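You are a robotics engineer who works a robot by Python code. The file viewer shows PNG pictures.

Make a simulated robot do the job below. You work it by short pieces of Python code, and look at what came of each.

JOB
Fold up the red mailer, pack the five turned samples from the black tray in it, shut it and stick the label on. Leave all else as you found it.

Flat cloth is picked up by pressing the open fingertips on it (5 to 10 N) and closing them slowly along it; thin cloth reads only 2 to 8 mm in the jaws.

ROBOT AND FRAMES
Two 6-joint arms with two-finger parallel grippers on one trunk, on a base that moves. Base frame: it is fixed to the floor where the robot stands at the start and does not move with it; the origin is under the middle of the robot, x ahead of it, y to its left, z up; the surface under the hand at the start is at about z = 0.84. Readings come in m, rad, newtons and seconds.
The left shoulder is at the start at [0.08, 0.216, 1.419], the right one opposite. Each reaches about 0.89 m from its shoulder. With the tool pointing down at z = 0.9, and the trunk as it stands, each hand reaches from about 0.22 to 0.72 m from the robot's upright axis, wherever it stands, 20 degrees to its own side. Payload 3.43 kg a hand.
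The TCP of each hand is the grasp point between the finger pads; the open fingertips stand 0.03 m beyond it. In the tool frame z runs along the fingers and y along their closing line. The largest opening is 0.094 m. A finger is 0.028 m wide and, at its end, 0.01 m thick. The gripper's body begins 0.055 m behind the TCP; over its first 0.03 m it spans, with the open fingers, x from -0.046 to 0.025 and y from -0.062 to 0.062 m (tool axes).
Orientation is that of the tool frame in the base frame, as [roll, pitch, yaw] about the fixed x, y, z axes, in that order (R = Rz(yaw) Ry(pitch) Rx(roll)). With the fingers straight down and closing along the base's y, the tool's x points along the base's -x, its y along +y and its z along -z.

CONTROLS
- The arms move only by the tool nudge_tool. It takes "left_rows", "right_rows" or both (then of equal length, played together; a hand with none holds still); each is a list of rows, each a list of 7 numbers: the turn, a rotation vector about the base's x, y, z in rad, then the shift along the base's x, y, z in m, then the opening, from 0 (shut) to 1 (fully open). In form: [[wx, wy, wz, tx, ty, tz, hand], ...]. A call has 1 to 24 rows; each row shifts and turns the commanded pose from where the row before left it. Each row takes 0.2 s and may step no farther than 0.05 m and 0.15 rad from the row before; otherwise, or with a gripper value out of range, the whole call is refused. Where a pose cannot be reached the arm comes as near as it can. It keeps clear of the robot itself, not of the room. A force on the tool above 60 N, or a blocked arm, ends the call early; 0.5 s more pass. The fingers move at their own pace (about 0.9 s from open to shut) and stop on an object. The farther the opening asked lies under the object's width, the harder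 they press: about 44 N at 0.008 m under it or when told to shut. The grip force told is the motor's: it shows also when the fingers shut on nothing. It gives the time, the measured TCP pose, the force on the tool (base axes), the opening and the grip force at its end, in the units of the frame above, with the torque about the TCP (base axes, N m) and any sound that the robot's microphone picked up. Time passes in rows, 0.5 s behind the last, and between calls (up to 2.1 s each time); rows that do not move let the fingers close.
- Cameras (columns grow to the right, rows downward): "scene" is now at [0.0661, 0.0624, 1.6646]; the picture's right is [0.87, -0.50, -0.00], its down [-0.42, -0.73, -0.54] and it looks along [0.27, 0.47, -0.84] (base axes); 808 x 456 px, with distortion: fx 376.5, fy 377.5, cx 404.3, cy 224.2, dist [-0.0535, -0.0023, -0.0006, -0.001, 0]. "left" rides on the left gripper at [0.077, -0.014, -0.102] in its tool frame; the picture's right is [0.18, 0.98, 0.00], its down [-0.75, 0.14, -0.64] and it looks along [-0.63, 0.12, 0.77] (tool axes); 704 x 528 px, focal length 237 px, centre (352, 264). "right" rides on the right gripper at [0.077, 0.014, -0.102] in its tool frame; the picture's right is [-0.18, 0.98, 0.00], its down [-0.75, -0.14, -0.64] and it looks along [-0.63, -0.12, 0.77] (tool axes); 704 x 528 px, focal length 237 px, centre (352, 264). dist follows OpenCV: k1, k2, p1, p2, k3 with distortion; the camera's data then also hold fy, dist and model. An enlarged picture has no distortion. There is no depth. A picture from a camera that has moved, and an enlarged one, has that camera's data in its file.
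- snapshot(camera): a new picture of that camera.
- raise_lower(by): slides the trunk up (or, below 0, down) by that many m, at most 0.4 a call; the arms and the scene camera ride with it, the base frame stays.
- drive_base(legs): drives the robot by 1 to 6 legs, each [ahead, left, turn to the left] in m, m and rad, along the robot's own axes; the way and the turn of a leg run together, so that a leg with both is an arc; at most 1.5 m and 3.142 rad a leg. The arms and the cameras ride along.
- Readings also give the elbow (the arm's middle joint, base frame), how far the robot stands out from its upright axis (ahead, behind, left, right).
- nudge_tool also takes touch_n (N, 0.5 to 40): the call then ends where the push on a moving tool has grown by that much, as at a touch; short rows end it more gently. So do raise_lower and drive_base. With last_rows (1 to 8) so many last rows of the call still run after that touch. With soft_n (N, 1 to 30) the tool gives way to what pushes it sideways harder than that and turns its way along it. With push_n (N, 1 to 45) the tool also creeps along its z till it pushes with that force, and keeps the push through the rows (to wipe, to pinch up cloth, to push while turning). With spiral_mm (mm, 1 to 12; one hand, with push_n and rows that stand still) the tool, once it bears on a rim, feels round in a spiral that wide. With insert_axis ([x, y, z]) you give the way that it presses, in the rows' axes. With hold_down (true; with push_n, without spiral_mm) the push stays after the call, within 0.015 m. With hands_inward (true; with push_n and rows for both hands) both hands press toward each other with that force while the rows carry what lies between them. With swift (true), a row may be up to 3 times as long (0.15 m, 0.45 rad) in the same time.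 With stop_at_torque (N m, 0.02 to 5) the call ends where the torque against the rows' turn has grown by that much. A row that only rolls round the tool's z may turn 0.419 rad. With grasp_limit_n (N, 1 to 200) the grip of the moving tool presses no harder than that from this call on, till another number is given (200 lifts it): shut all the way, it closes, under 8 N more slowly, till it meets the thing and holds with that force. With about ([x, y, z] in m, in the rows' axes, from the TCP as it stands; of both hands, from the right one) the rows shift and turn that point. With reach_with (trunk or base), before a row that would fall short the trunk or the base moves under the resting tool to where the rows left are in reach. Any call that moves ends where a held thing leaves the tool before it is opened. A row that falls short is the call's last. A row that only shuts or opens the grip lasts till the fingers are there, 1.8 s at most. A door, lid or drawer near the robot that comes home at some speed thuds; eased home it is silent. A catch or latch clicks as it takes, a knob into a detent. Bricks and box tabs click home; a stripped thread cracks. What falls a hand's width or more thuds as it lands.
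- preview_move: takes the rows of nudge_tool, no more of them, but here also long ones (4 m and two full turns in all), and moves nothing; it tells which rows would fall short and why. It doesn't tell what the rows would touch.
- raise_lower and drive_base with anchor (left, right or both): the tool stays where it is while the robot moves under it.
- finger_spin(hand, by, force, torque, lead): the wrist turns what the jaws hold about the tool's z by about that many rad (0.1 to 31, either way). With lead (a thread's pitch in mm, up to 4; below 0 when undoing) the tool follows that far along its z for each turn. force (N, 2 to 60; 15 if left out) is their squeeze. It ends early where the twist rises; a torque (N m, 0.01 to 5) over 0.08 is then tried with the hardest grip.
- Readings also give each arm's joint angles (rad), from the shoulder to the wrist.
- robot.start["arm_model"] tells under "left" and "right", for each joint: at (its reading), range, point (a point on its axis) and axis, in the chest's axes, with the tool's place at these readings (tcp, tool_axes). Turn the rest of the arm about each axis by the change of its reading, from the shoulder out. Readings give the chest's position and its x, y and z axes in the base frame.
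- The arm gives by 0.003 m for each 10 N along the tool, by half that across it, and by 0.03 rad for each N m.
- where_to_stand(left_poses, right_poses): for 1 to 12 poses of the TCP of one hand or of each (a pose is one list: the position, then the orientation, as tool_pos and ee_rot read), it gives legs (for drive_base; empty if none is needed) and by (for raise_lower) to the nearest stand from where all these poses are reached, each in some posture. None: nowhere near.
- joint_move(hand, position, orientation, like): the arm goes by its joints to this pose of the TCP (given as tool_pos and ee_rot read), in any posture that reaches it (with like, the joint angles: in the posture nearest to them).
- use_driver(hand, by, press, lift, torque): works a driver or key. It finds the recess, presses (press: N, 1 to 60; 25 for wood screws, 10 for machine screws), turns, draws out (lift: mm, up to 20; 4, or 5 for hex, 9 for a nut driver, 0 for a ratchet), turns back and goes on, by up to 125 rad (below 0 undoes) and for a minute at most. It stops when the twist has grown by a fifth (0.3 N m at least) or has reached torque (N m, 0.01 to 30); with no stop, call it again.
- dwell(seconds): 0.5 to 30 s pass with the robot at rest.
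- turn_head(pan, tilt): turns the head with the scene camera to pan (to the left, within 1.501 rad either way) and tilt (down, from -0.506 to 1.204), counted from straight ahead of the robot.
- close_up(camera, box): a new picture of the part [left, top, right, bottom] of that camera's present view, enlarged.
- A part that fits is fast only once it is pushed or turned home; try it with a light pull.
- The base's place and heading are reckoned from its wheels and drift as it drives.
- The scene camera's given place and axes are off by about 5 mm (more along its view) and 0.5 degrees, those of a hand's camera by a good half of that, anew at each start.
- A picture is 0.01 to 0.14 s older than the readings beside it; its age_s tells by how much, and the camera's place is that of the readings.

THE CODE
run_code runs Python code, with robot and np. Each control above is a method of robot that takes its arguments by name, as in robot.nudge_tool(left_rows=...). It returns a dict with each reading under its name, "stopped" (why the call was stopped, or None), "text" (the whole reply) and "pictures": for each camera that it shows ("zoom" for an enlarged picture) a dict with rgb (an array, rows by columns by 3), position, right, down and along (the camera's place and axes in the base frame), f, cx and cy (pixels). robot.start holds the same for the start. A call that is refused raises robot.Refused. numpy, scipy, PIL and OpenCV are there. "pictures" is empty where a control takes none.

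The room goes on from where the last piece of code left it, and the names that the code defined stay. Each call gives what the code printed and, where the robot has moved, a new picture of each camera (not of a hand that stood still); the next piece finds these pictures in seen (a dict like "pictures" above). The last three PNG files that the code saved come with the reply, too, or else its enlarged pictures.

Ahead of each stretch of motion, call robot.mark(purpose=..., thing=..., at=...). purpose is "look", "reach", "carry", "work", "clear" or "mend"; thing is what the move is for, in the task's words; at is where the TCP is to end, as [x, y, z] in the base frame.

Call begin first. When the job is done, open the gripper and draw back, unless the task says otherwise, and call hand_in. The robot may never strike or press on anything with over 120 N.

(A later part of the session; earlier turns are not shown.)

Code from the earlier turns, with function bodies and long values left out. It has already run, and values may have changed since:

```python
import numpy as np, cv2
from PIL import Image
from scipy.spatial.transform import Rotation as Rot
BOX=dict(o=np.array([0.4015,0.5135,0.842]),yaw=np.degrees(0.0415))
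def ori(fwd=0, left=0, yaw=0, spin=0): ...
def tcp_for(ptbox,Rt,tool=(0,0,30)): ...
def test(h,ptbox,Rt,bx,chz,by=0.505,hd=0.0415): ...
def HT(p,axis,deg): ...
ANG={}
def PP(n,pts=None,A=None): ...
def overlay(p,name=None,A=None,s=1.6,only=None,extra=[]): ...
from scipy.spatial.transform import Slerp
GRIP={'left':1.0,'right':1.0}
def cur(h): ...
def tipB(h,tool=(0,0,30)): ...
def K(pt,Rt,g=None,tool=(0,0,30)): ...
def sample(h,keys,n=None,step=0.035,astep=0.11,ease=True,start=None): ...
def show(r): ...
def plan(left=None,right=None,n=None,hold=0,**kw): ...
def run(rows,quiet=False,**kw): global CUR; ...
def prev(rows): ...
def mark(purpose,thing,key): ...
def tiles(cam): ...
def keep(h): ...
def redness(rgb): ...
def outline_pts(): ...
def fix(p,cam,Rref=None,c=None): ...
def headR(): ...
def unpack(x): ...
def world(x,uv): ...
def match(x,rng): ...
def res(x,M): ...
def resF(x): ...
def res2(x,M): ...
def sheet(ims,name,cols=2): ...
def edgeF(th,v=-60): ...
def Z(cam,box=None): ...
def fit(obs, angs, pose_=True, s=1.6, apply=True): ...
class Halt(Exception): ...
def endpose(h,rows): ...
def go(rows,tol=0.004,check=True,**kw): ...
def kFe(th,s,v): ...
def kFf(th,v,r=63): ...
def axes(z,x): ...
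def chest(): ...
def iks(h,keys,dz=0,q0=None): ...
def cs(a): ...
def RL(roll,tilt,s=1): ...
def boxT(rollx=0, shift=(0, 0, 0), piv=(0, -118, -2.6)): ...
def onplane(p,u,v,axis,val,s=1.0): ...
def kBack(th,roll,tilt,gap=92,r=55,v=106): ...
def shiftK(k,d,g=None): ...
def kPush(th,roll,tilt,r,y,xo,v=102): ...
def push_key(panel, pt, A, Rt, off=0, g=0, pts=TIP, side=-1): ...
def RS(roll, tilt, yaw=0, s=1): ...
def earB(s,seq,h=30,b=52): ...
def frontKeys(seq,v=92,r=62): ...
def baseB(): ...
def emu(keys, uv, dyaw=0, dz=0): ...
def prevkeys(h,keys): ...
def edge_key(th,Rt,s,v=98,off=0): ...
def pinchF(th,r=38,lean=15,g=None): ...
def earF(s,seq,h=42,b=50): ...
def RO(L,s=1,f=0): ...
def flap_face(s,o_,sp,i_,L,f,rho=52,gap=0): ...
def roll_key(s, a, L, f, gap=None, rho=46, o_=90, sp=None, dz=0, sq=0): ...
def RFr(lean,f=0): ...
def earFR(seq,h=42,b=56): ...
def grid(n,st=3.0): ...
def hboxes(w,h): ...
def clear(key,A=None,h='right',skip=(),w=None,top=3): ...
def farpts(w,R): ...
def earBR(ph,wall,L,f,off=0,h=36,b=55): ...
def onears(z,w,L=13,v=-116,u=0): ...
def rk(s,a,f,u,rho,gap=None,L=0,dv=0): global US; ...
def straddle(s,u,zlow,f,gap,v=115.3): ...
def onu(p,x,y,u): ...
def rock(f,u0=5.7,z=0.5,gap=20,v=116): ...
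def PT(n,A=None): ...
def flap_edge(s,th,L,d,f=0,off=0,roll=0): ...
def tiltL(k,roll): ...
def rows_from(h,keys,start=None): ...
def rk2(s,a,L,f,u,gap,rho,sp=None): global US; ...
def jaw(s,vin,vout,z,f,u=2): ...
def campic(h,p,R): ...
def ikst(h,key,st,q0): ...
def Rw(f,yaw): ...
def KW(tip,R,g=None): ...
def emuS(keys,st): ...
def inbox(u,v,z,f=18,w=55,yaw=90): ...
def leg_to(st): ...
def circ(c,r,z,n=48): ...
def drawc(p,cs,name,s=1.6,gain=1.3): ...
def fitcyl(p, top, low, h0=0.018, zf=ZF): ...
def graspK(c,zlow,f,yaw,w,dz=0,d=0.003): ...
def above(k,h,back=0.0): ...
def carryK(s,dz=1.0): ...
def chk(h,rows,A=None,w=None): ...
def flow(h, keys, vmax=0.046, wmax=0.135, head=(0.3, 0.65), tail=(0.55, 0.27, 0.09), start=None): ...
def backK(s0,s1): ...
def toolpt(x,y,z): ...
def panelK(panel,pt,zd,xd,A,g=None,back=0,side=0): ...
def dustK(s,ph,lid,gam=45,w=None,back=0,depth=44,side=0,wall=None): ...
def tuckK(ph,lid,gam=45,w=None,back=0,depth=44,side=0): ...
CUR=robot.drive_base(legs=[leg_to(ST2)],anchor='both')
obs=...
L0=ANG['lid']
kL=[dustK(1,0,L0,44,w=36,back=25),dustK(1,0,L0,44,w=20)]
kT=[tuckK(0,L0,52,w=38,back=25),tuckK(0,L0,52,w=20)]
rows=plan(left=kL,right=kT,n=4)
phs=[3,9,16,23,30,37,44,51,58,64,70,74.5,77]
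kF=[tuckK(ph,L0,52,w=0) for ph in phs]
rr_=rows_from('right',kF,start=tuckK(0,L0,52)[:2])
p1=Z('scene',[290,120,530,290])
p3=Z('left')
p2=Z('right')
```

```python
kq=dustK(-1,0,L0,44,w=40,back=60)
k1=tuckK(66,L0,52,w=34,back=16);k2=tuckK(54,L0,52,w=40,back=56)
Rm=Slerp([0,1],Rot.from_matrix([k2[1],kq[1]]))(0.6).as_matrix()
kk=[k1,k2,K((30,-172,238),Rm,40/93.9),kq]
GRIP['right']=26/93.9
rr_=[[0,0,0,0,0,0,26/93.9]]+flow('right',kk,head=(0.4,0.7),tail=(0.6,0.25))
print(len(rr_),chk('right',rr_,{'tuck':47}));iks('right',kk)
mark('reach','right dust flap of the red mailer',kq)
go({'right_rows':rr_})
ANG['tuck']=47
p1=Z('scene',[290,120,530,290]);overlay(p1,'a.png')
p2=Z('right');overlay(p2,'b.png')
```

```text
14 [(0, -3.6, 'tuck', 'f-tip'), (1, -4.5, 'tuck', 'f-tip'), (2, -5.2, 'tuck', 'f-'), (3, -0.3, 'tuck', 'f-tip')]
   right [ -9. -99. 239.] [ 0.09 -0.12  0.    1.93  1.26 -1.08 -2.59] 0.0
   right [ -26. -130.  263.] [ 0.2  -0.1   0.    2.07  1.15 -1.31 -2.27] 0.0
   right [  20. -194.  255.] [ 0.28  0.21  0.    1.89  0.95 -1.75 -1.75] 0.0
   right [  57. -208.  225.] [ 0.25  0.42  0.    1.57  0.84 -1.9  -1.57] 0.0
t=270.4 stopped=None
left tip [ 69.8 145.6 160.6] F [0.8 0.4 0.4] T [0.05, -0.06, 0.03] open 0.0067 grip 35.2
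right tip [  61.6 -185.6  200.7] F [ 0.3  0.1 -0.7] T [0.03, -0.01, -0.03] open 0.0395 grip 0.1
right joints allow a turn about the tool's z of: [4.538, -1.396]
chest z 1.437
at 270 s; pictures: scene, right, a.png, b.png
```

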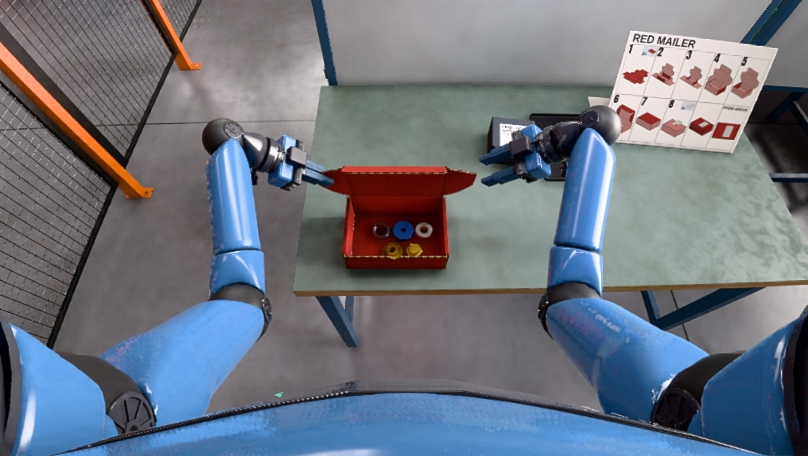

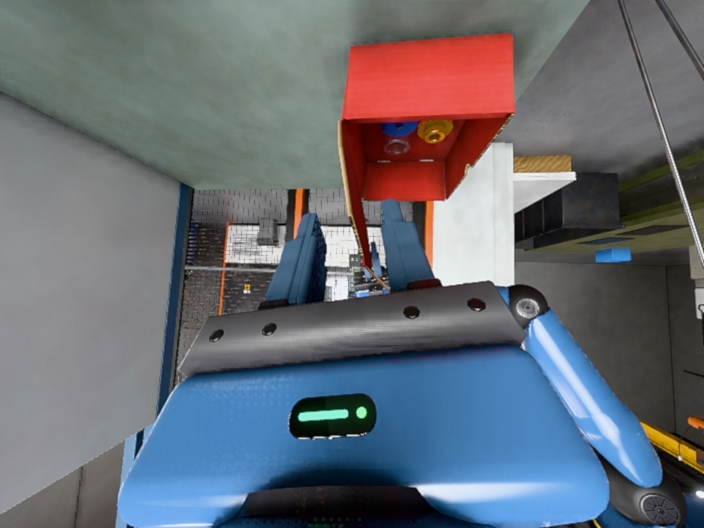

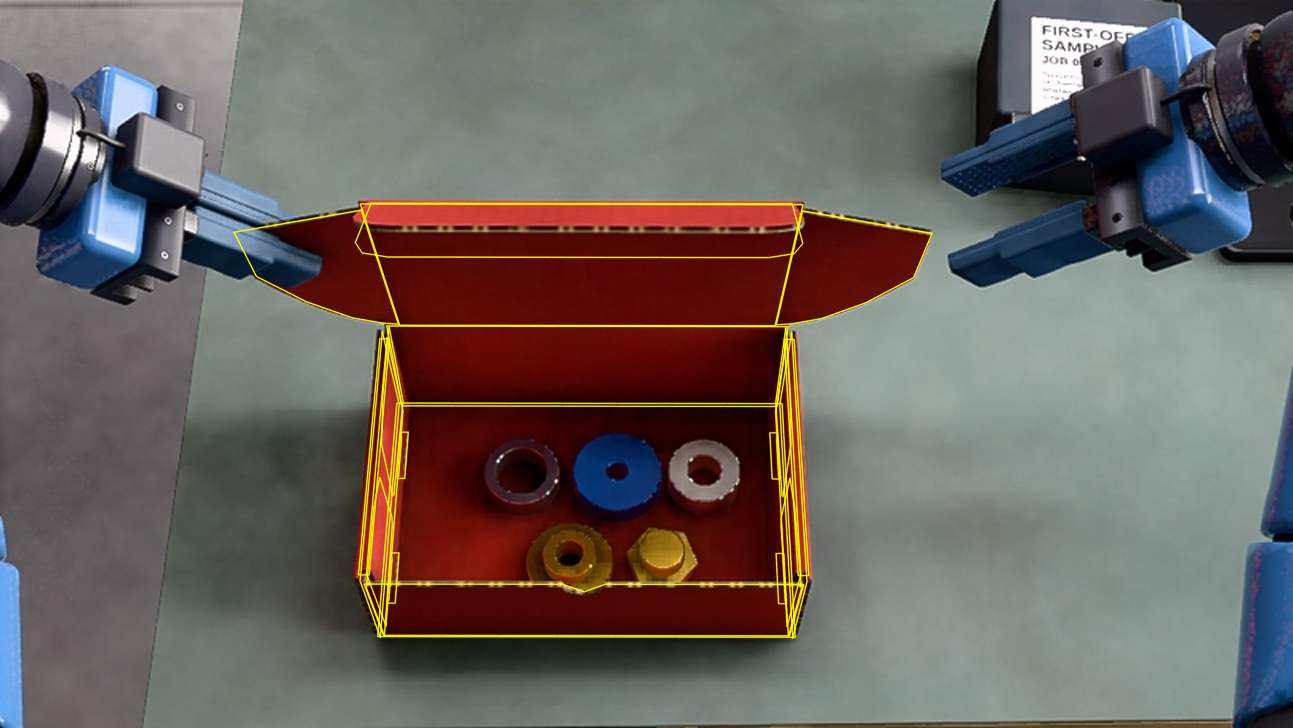

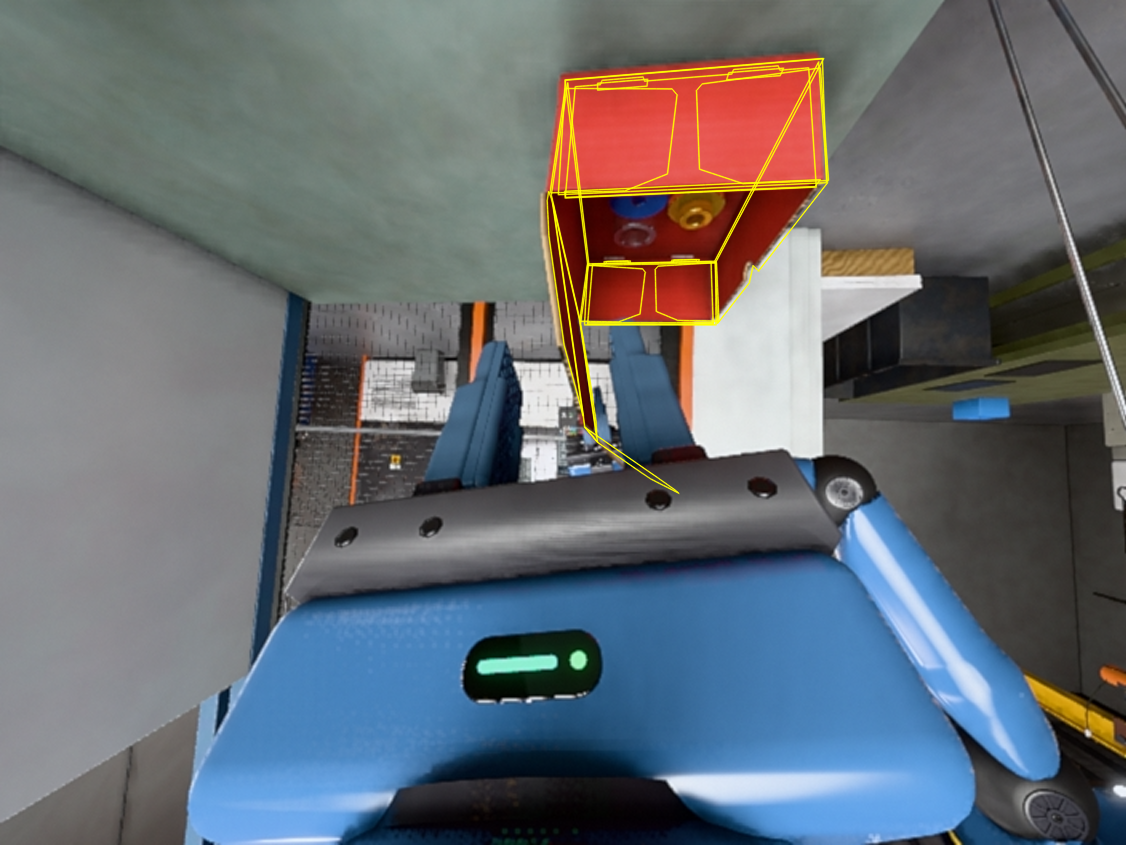

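```python
import inspect
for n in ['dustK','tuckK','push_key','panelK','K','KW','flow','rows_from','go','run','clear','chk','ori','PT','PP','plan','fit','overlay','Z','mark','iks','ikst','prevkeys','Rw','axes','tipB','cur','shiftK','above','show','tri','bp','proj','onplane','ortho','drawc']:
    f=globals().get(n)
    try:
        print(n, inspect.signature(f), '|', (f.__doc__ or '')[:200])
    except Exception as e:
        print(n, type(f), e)
print(ANG); print(BOX); print(GRIP); print(L0)
print({k:(v if not isinstance(v,dict) else list(v.keys())) for k,v in CUR.items()} if isinstance(CUR,dict) else CUR)
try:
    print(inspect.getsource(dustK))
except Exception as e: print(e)
z=Z('scene',[290,120,530,290])
```

```text
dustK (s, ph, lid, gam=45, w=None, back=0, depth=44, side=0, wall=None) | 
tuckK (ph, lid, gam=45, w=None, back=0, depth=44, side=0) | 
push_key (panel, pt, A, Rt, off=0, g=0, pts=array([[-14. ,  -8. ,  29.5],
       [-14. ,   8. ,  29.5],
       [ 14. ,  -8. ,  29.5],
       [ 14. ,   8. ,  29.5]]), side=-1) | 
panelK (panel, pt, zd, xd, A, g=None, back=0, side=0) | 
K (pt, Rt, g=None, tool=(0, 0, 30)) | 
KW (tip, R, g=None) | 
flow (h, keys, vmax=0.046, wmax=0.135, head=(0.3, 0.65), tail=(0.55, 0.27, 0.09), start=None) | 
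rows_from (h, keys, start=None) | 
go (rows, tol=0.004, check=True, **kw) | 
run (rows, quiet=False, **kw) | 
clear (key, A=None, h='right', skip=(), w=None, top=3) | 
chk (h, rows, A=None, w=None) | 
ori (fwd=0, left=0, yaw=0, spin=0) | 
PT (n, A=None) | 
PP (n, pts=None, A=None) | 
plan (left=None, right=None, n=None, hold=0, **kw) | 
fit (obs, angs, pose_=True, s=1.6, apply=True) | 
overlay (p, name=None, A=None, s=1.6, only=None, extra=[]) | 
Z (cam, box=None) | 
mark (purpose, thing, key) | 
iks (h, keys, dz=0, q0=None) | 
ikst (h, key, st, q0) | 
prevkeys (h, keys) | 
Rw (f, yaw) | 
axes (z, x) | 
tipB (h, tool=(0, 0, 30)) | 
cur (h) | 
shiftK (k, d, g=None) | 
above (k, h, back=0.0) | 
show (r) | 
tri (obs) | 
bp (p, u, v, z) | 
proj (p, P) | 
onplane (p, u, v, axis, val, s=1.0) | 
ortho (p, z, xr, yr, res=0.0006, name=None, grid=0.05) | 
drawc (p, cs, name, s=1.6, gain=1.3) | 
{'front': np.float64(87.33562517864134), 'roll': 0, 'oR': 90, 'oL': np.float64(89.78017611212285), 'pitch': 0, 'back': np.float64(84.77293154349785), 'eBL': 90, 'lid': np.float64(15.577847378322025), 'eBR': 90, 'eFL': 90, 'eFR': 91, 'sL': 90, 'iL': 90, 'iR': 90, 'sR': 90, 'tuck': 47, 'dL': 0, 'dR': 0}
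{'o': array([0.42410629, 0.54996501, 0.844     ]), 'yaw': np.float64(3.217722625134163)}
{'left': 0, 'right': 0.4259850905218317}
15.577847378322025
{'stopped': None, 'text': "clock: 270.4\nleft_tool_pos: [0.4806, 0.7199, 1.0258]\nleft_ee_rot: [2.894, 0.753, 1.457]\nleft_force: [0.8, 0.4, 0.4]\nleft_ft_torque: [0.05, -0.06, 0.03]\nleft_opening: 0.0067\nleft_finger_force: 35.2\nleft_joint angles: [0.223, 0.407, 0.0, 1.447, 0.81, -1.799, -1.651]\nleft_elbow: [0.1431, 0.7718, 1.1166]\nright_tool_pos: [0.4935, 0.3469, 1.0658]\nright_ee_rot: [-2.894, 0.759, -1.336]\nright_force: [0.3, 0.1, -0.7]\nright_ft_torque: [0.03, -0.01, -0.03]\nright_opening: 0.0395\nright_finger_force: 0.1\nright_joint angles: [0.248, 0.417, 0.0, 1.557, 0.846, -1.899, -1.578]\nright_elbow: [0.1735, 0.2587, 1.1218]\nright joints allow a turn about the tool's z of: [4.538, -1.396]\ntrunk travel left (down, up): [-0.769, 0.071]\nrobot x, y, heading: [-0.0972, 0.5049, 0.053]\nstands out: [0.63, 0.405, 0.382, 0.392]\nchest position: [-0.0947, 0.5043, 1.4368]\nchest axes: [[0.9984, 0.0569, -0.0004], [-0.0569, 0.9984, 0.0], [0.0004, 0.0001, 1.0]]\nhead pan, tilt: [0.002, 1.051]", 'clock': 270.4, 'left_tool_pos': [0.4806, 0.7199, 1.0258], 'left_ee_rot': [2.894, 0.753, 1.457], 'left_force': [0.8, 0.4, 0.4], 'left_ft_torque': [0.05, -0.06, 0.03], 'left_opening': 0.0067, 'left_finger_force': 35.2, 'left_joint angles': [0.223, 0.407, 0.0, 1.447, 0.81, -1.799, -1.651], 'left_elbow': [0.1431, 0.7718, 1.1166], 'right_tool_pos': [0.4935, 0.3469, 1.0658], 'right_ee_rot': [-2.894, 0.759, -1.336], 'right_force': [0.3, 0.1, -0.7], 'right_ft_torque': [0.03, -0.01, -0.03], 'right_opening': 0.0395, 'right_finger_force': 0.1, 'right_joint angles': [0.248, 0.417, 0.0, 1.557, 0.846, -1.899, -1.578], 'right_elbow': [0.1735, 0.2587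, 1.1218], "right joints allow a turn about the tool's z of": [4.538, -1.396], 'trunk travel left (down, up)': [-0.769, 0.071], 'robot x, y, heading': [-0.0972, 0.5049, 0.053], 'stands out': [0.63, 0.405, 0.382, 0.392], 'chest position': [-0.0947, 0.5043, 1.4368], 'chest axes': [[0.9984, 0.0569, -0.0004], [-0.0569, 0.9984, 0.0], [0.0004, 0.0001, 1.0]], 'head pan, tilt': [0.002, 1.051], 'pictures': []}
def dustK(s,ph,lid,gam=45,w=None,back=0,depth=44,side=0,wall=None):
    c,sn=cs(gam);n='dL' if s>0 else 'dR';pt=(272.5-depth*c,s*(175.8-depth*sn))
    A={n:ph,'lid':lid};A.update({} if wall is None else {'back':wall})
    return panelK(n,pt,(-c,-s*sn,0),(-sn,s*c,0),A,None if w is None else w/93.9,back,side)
at 270 s; pictures: 508_zoom.png
```

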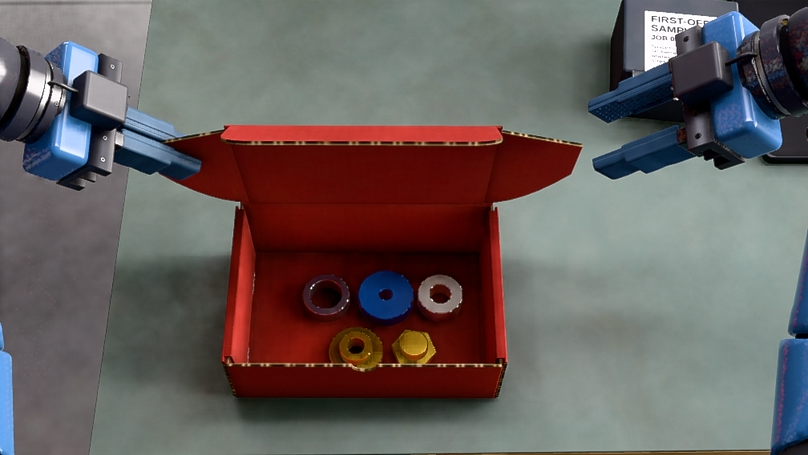

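```python
ANG['tuck']=36
k1=dustK(-1,0,L0,44,w=36,back=25);k2=dustK(-1,0,L0,44,w=20)
rows=flow('right',[k1,k2],vmax=0.022,head=(0.5,),tail=(0.6,0.25))
rows+=[[0,0,0,0,0,0,0]]
print(len(rows),chk('right',rows[:-1]))
mark('reach','right dust flap of the mailer',k2)
r=go({'right_rows':rows},grasp_limit_n=35)
z=Z('scene',[290,120,530,290])
```

```text
6 [(2, 11.3, 'dR', 'f-'), (3, 8.1, 'dR', 'f-'), (4, 6.7, 'dR', 'f-')]
t=272.9 stopped=None
left tip [ 69.7 145.4 160.6] F [-0.3  0.9  0. ] T [0.02, -0.09, 0.0] open 0.0067 grip 35.2
right tip [  67.4 -146.5  162. ] F [ 0.  -1.   0.1] T [0.01, -0.01, -0.03] open 0.0065 grip 34.4
right joints allow a turn about the tool's z of: [4.538, -1.396]
chest z 1.437
at 273 s; pictures: scene, right, 511_zoom.png
```

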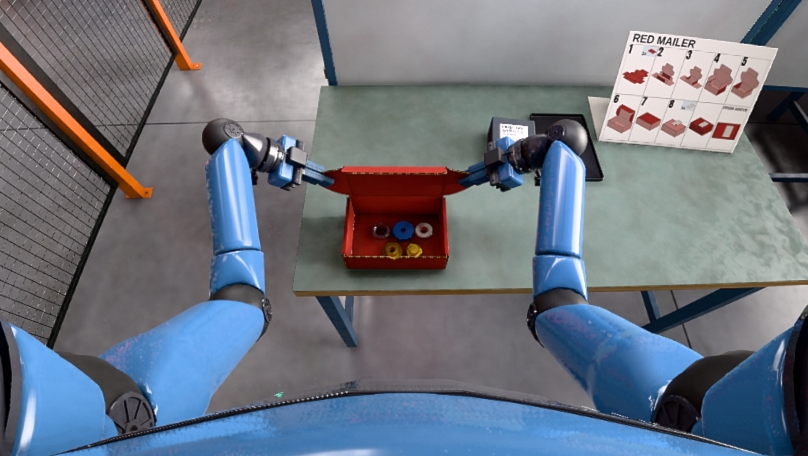

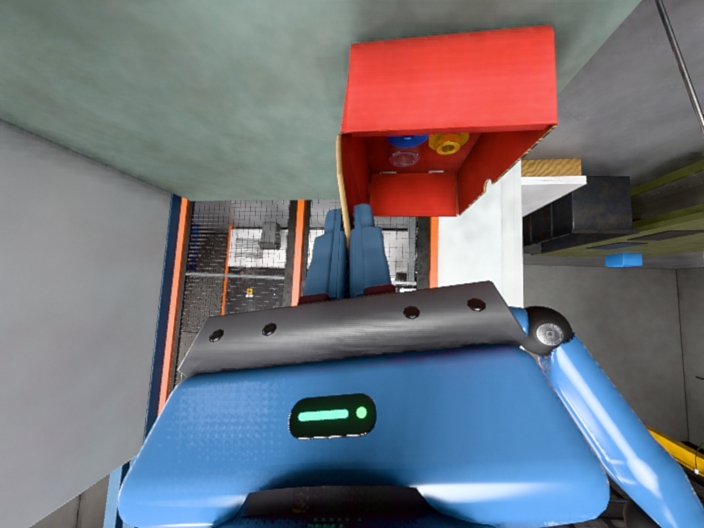

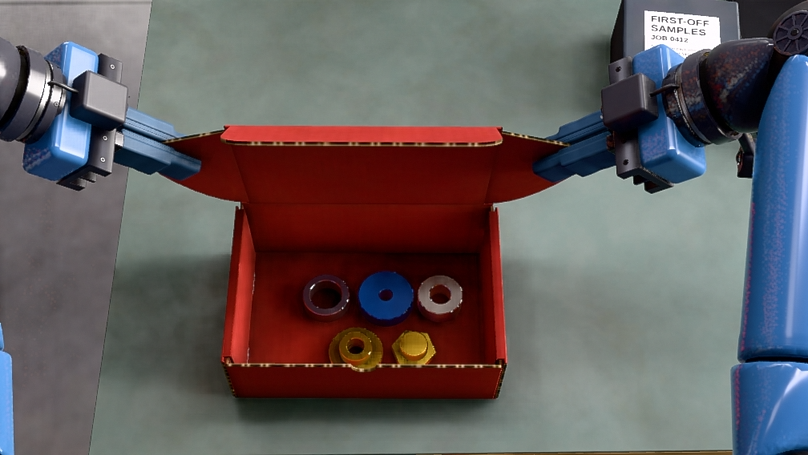

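```python
z=Z('scene',[600,25,790,160])
phs=[3,9,17,25,33,41,49,57,65,73,81,87,91,93]
lids=list(np.interp(phs,[0,93],[L0,19]))
KS={h:[dustK(s,p,l,44,w=0) for p,l in zip(phs,lids)] for h,s in(('left',1),('right',-1))}
ST={h:dustK(s,0,L0,44,w=0)[:2] for h,s in(('left',1),('right',-1))}
rows={h+'_rows':rows_from(h,KS[h],start=ST[h]) for h in KS}
for h in KS: print(np.round([max(np.linalg.norm(np.array(r_[:3])) for r_ in rows[h+'_rows']),max(np.linalg.norm(np.array(r_[3:6])) for r_ in rows[h+'_rows'])],3))
prev(rows)
for h in KS: iks(h,KS[h][1::2])
for h,s in(('left',1),('right',-1)):
    iks(h,KS[h][1::2]+[dustK(s,93,l,44,w=0) for l in (28,37,46)])
for l in (19,28,37,46,52):
    A={'dL':93,'dR':93,'lid':l}
    print(l,clear(dustK(1,93,l,44,w=6),A,'left',skip=('dL',)),clear(dustK(1,93,l,44,w=22),A,'left',skip=('dL',)))
    print('   flap pts',np.round(PP('dL',None,{**ANG,**A})).tolist())
```

```text
[0.14  0.009]
[0.14  0.009]
14 rows: every row is in reach
   left [ 55. 165. 180.] [ 0.23  0.31  0.    1.57  0.82 -1.71 -1.53] 0.0
   left [ 39. 161. 177.] [ 0.23  0.15  0.    1.76  0.79 -1.52 -1.31] 0.0
   left [ 25. 152. 174.] [ 0.17 -0.    0.    1.9   0.7  -1.3  -1.07] 0.0
   left [ 14. 140. 171.] [ 0.06 -0.12  0.    2.    0.51 -1.05 -0.75] 0.0
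   left [  6. 125. 169.] [-0.11 -0.19  0.    2.04  0.14 -0.87 -0.25] 0.0
   left [  3. 111. 167.] [-0.29 -0.19  0.    2.03 -0.27 -0.86  0.3 ] 0.0
   left [  2. 105. 167.] [-0.36 -0.18  0.    2.01 -0.43 -0.91  0.51] 0.0
   right [  55. -165.  180.] [ 0.16  0.29  0.    1.6   0.8  -1.67 -1.48] 0.0
   right [  39. -161.  177.] [ 0.15  0.13  0.    1.78  0.76 -1.47 -1.25] 0.0
   right [  25. -152.  174.] [ 0.08 -0.01  0.    1.92  0.64 -1.24 -1.  ] 0.0
   right [  14. -140.  171.] [-0.05 -0.12  0.    2.    0.42 -1.01 -0.64] 0.0
   right [   6. -125.  169.] [-0.23 -0.18  0.    2.03  0.02 -0.86 -0.1 ] 0.0
   right [   3. -111.  167.] [-0.4  -0.16  0.    2.   -0.38 -0.9   0.43] 0.0
   right [   2. -105.  167.] [-0.46 -0.14  0.    1.98 -0.53 -0.96  0.62] 0.0
   left [ 55. 165. 180.] [ 0.23  0.31  0.    1.57  0.82 -1.71 -1.53] 0.0
   left [ 39. 161. 177.] [ 0.23  0.15  0.    1.76  0.79 -1.52 -1.31] 0.0
   left [ 25. 152. 174.] [ 0.17 -0.    0.    1.9   0.7  -1.3  -1.07] 0.0
   left [ 14. 140. 171.] [ 0.06 -0.12  0.    2.    0.51 -1.05 -0.75] 0.0
   left [  6. 125. 169.] [-0.11 -0.19  0.    2.04  0.14 -0.87 -0.25] 0.0
   left [  3. 111. 167.] [-0.29 -0.19  0.    2.03 -0.27 -0.86  0.3 ] 0.0
   left [  2. 105. 167.] [-0.36 -0.18  0.    2.01 -0.43 -0.91  0.51] 0.0
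   left [-11. 105. 153.] [-0.4  -0.26  0.    1.95 -0.67 -0.68  0.76] 0.0
   left [-21. 105. 137.] [-0.43 -0.3   0.    1.84 -1.11 -0.51  1.21] 0.0
   left [-30. 105. 120.] [-0.46 -0.31  0.    1.68 -1.74 -0.5   1.84] 0.0
   right [  55. -165.  180.] [ 0.16  0.29  0.    1.6   0.8  -1.67 -1.48] 0.0
   right [  39. -161.  177.] [ 0.15  0.13  0.    1.78  0.76 -1.47 -1.25] 0.0
   right [  25. -152.  174.] [ 0.08 -0.01  0.    1.92  0.64 -1.24 -1.  ] 0.0
   right [  14. -140.  171.] [-0.05 -0.12  0.    2.    0.42 -1.01 -0.64] 0.0
   right [   6. -125.  169.] [-0.23 -0.18  0.    2.03  0.02 -0.86 -0.1 ] 0.0
   right [   3. -111.  167.] [-0.4  -0.16  0.    2.   -0.38 -0.9   0.43] 0.0
   right [   2. -105.  167.] [-0.46 -0.14  0.    1.98 -0.53 -0.96  0.62] 0.0
   right [ -11. -105.  153.] [-0.51 -0.22  0.    1.92 -0.78 -0.75  0.88] 0.0
   right [ -21. -105.  137.] [-0.55 -0.26  0.    1.81 -1.17 -0.62  1.29] 0.0
   right [ -30. -105.  120.] [-0.58 -0.26  0.    1.65 -1.67 -0.61  1.79] 0.0
19 [(25.3, 'lid', 'f-tip'), (31.2, 'tuck', 'motor'), (60.2, 'sL', 'f+tip')] [(24.8, 'lid', 'f-tip'), (31.2, 'tuck', 'motor'), (60.2, 'sL', 'f+tip')]
   flap pts [[84.0, 107.0, 78.0], [75.0, 106.0, 78.0], [57.0, 105.0, 81.0], [31.0, 104.0, 97.0], [3.0, 103.0, 124.0], [-9.0, 103.0, 174.0], [51.0, 107.0, 214.0]]
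28 [(25.3, 'lid', 'f-tip'), (31.2, 'tuck', 'motor'), (48.3, 'front', 'cam')] [(24.8, 'lid', 'f-tip'), (31.2, 'tuck', 'motor'), (48.3, 'front', 'cam')]
   flap pts [[84.0, 107.0, 78.0], [75.0, 106.0, 76.0], [57.0, 105.0, 77.0], [28.0, 104.0, 89.0], [-3.0, 103.0, 111.0], [-24.0, 103.0, 159.0], [30.0, 107.0, 207.0]]
37 [(25.3, 'lid', 'f-tip'), (31.2, 'tuck', 'motor'), (37.3, 'sL', 'f+tip')] [(24.8, 'lid', 'f-tip'), (31.2, 'tuck', 'motor'), (37.2, 'sL', 'f+tip')]
   flap pts [[83.0, 107.0, 78.0], [75.0, 106.0, 75.0], [57.0, 105.0, 73.0], [27.0, 104.0, 80.0], [-7.0, 103.0, 97.0], [-35.0, 103.0, 141.0], [10.0, 107.0, 197.0]]
46 [(22.9, 'oL', 'palm'), (23.1, 'front', 'body'), (24.2, 'sL', 'f+tip')] [(22.9, 'oL', 'palm'), (23.1, 'front', 'body'), (24.1, 'sL', 'f+tip')]
   flap pts [[83.0, 107.0, 78.0], [75.0, 106.0, 73.0], [58.0, 105.0, 69.0], [27.0, 104.0, 71.0], [-9.0, 103.0, 82.0], [-43.0, 103.0, 121.0], [-8.0, 107.0, 184.0]]
52 [(8.3, 'front', 'palm'), (8.5, 'table', 'cam'), (9.9, 'eFL', 'palm')] [(8.3, 'front', 'palm'), (8.5, 'table', 'cam'), (9.9, 'eFL', 'palm')]
   flap pts [[83.0, 107.0, 78.0], [76.0, 106.0, 72.0], [59.0, 105.0, 66.0], [28.0, 104.0, 65.0], [-9.0, 103.0, 72.0], [-47.0, 103.0, 108.0], [-19.0, 107.0, 173.0]]
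at 273 s; pictures: scene, 513_zoom.png
```

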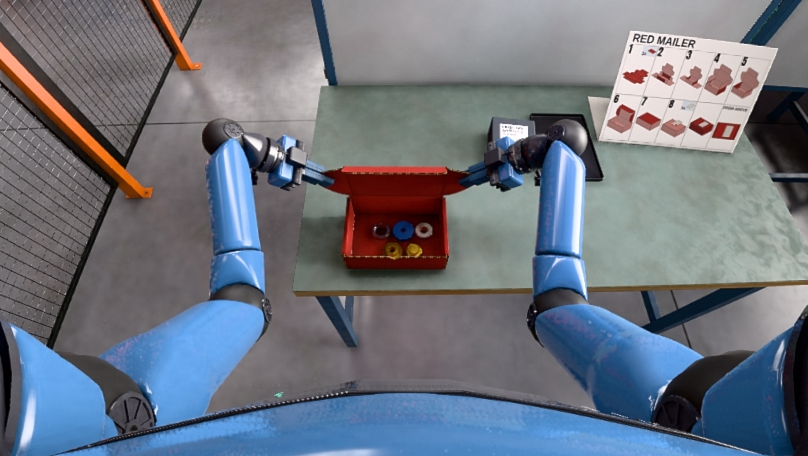

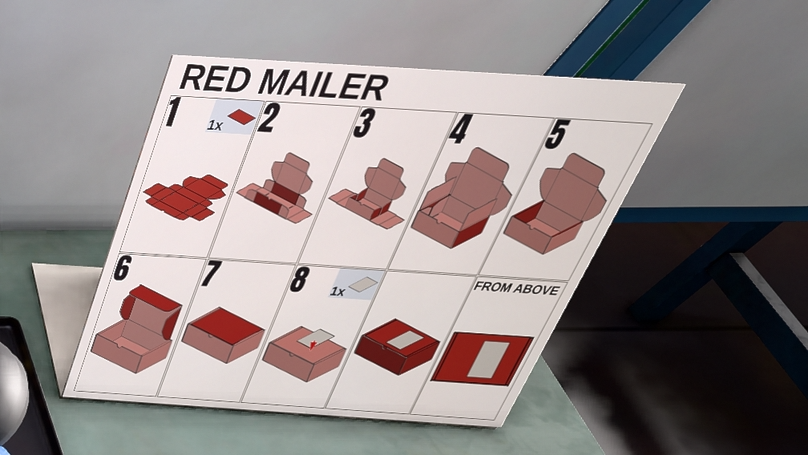

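```python
phs=[3,9,17,25,33,41,49,57,65,73,81,88,93,95]
lids=list(np.interp(phs,[0,95],[L0,17]))
KS={h:[dustK(s,p,l,44,w=0) for p,l in zip(phs,lids)] for h,s in(('left',1),('right',-1))}
rows={h+'_rows':rows_from(h,KS[h],start=ST[h]) for h in KS}
mark('work','dust flaps of the mailer',KS['right'][-1])
r=go(rows,tol=0.008)
ANG.update(dL=95,dR=95,lid=17)
z=Z('scene',[290,120,530,290]);overlay(z,'o.png',only=['dL','dR','lid','tuck','front','back','iL','iR']);
```

```text
t=276.1 stopped=None
left tip [ 29.4 105.2 155.5] F [ 0.1 -1.5  3.1] T [0.19, 0.02, -0.13] open 0.0067 grip 35.2
right tip [  28.1 -106.   154.2] F [-1.5  1.7  1.1] T [-0.28, -0.03, 0.15] open 0.0066 grip 34.8
left joints allow a turn about the tool's z of: [3.491, -2.443]
right joints allow a turn about the tool's z of: [2.269, -3.665]
chest z 1.437
at 276 s; pictures: scene, right, left, o.png
```

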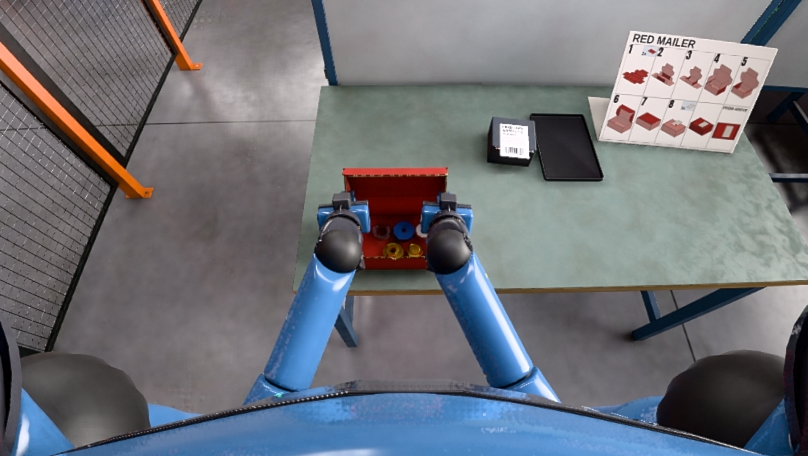

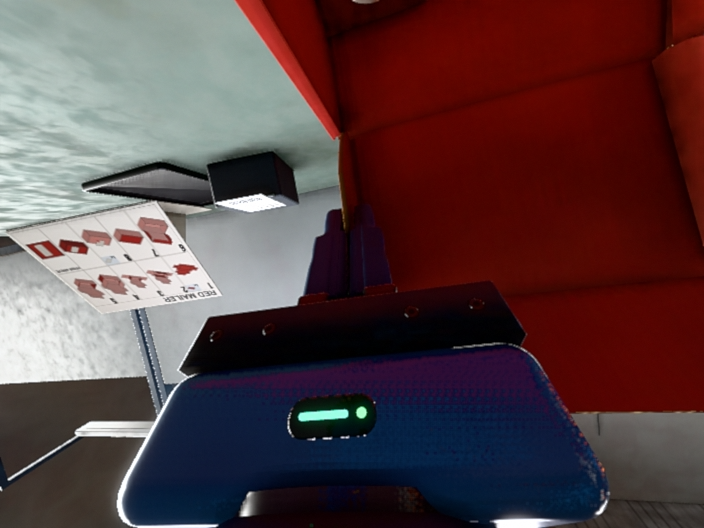

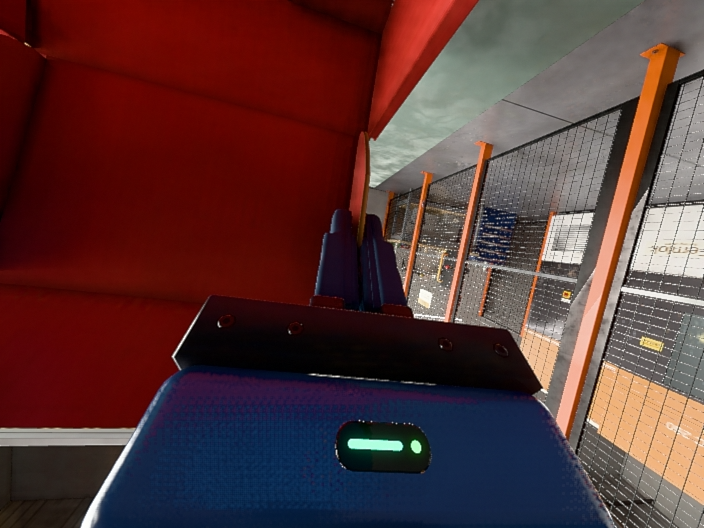

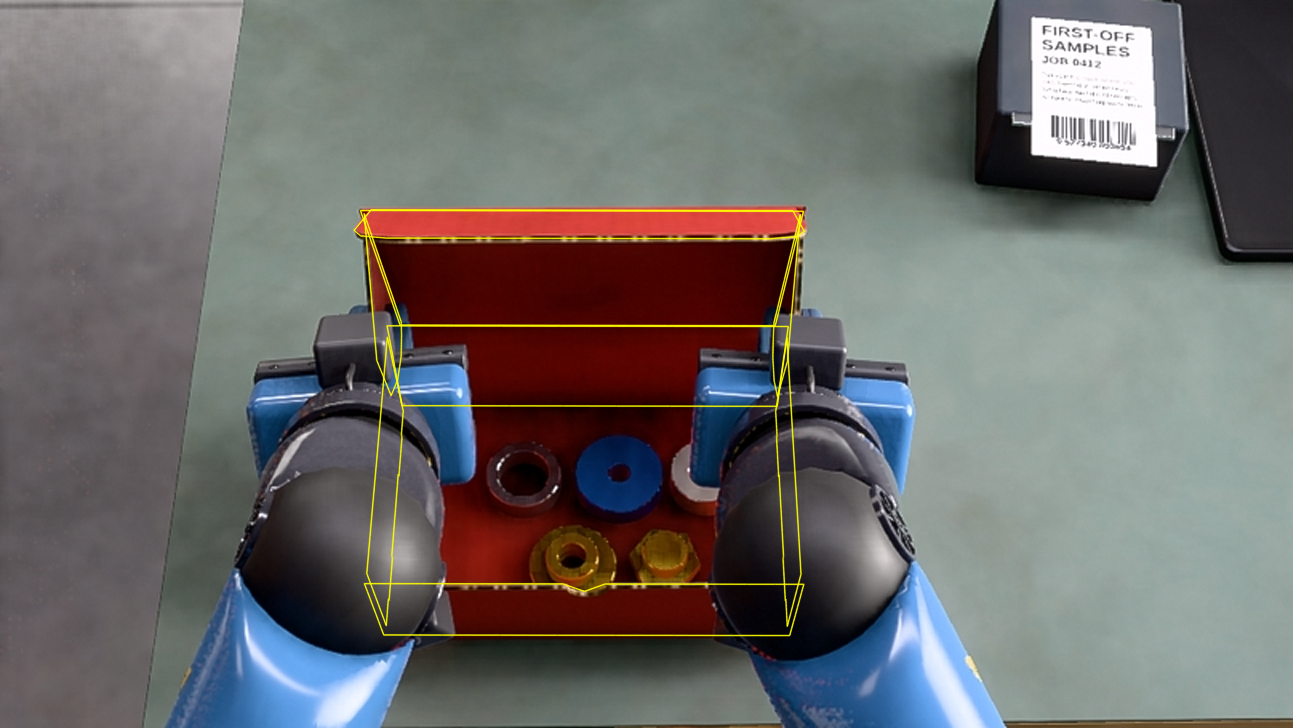

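```python
zl=Z('left',[290,60,450,240]);zr=Z('right',[260,60,420,240])
def br(p,g=2.2): 
    q=dict(p);q['rgb']=np.clip(255*(p['rgb']/255.)**0.6,0,255).astype(np.uint8);return q
Image.fromarray(np.hstack([br(zl)['rgb'],br(zr)['rgb']])).save('a.png')
Image.fromarray(np.hstack([overlay(br(zl),s=1.2,only=['dL','iL','sL']),overlay(br(zr),s=1.2,only=['dR','iR','sR'])])).save('b.png')
```

```text
at 276 s; pictures: a.png, b.png
```

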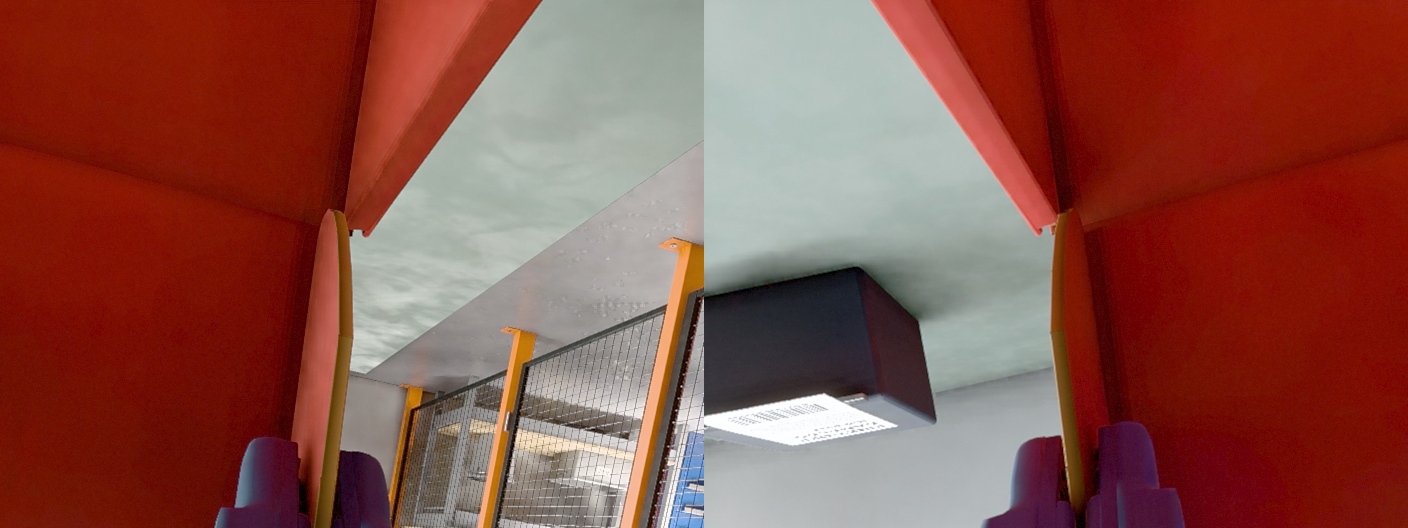

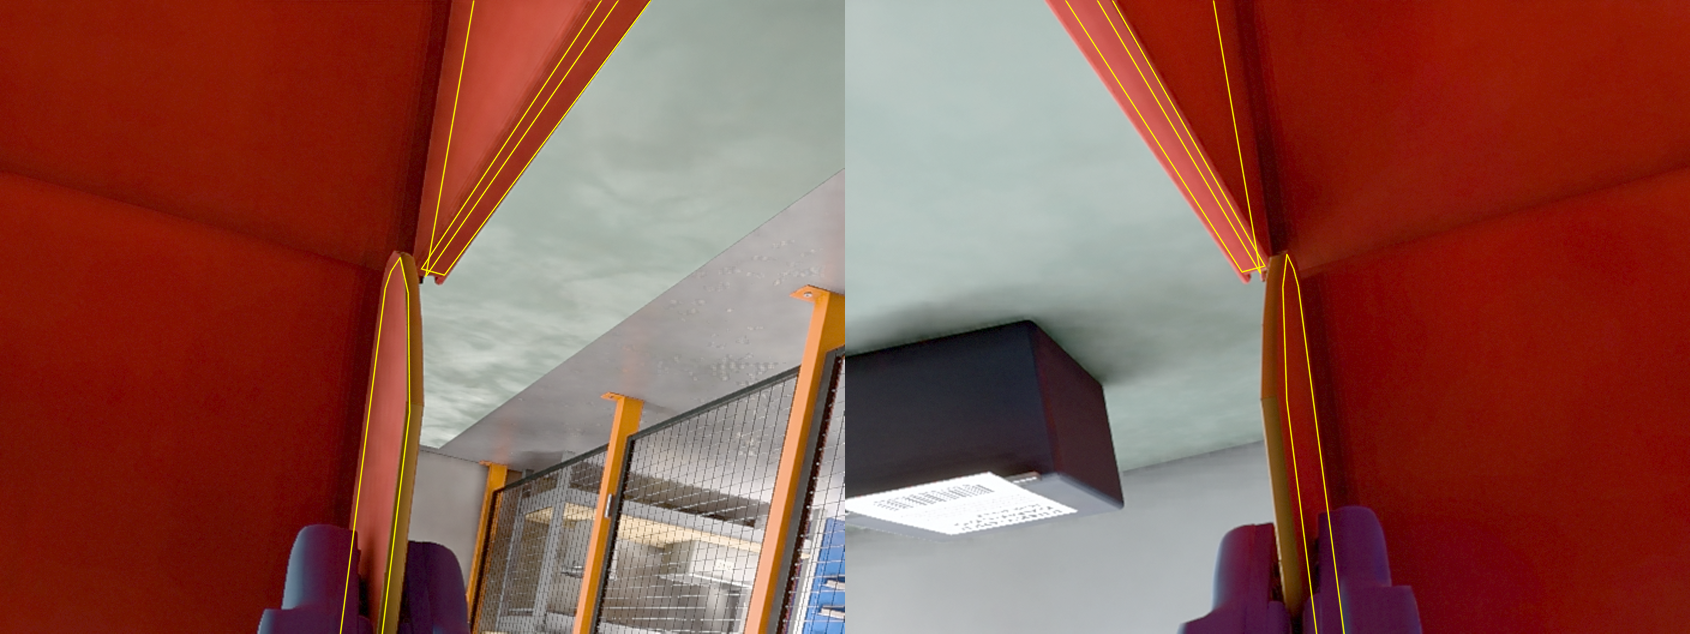

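```python
ls=[19,23,28,33,38,42,45,46]
KS={h:[dustK(s,95,l,44,w=0) for l in ls] for h,s in(('left',1),('right',-1))}
ST={h:dustK(s,95,17,44,w=0)[:2] for h,s in(('left',1),('right',-1))}
rows={h+'_rows':rows_from(h,KS[h],start=ST[h]) for h in KS}
for h,s,n in(('left',1,'dL'),('right',-1,'dR')): print(clear(KS[h][-1],{'lid':46},h,skip=(n,),w=6.6))
mark('work','lid of the mailer',KS['right'][-1])
r=go(rows,tol=0.008)
ANG.update(lid=46)
z=Z('scene',[290,130,530,300]);overlay(z,'o.png',only=['dL','dR','lid','tuck','front','back']);
zl=Z('left',[230,20,490,260]);zr=Z('right',[220,20,480,260])
Image.fromarray(np.hstack([br(zl)['rgb'],br(zr)['rgb']])).save('a.png')
```

```text
[(22.7, 'oL', 'palm'), (22.9, 'front', 'palm'), (24.0, 'sL', 'f+tip')]
[(22.7, 'oR', 'palm'), (22.9, 'front', 'palm'), (24.0, 'sR', 'f-tip')]
t=278.6 stopped=None
left tip [1.000e-01 1.039e+02 1.202e+02] F [-0.8 -1.9  5.9] T [0.29, 0.02, 0.0] open 0.0067 grip 35.7
right tip [  -0.8 -105.9  118.7] F [-0.9  2.  -0.3] T [-0.24, -0.08, 0.05] open 0.0065 grip 34.6
left joints allow a turn about the tool's z of: [4.887, -1.047]
right joints allow a turn about the tool's z of: [1.222, -4.712]
chest z 1.437
at 279 s; pictures: scene, right, left, o.png, a.png
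```

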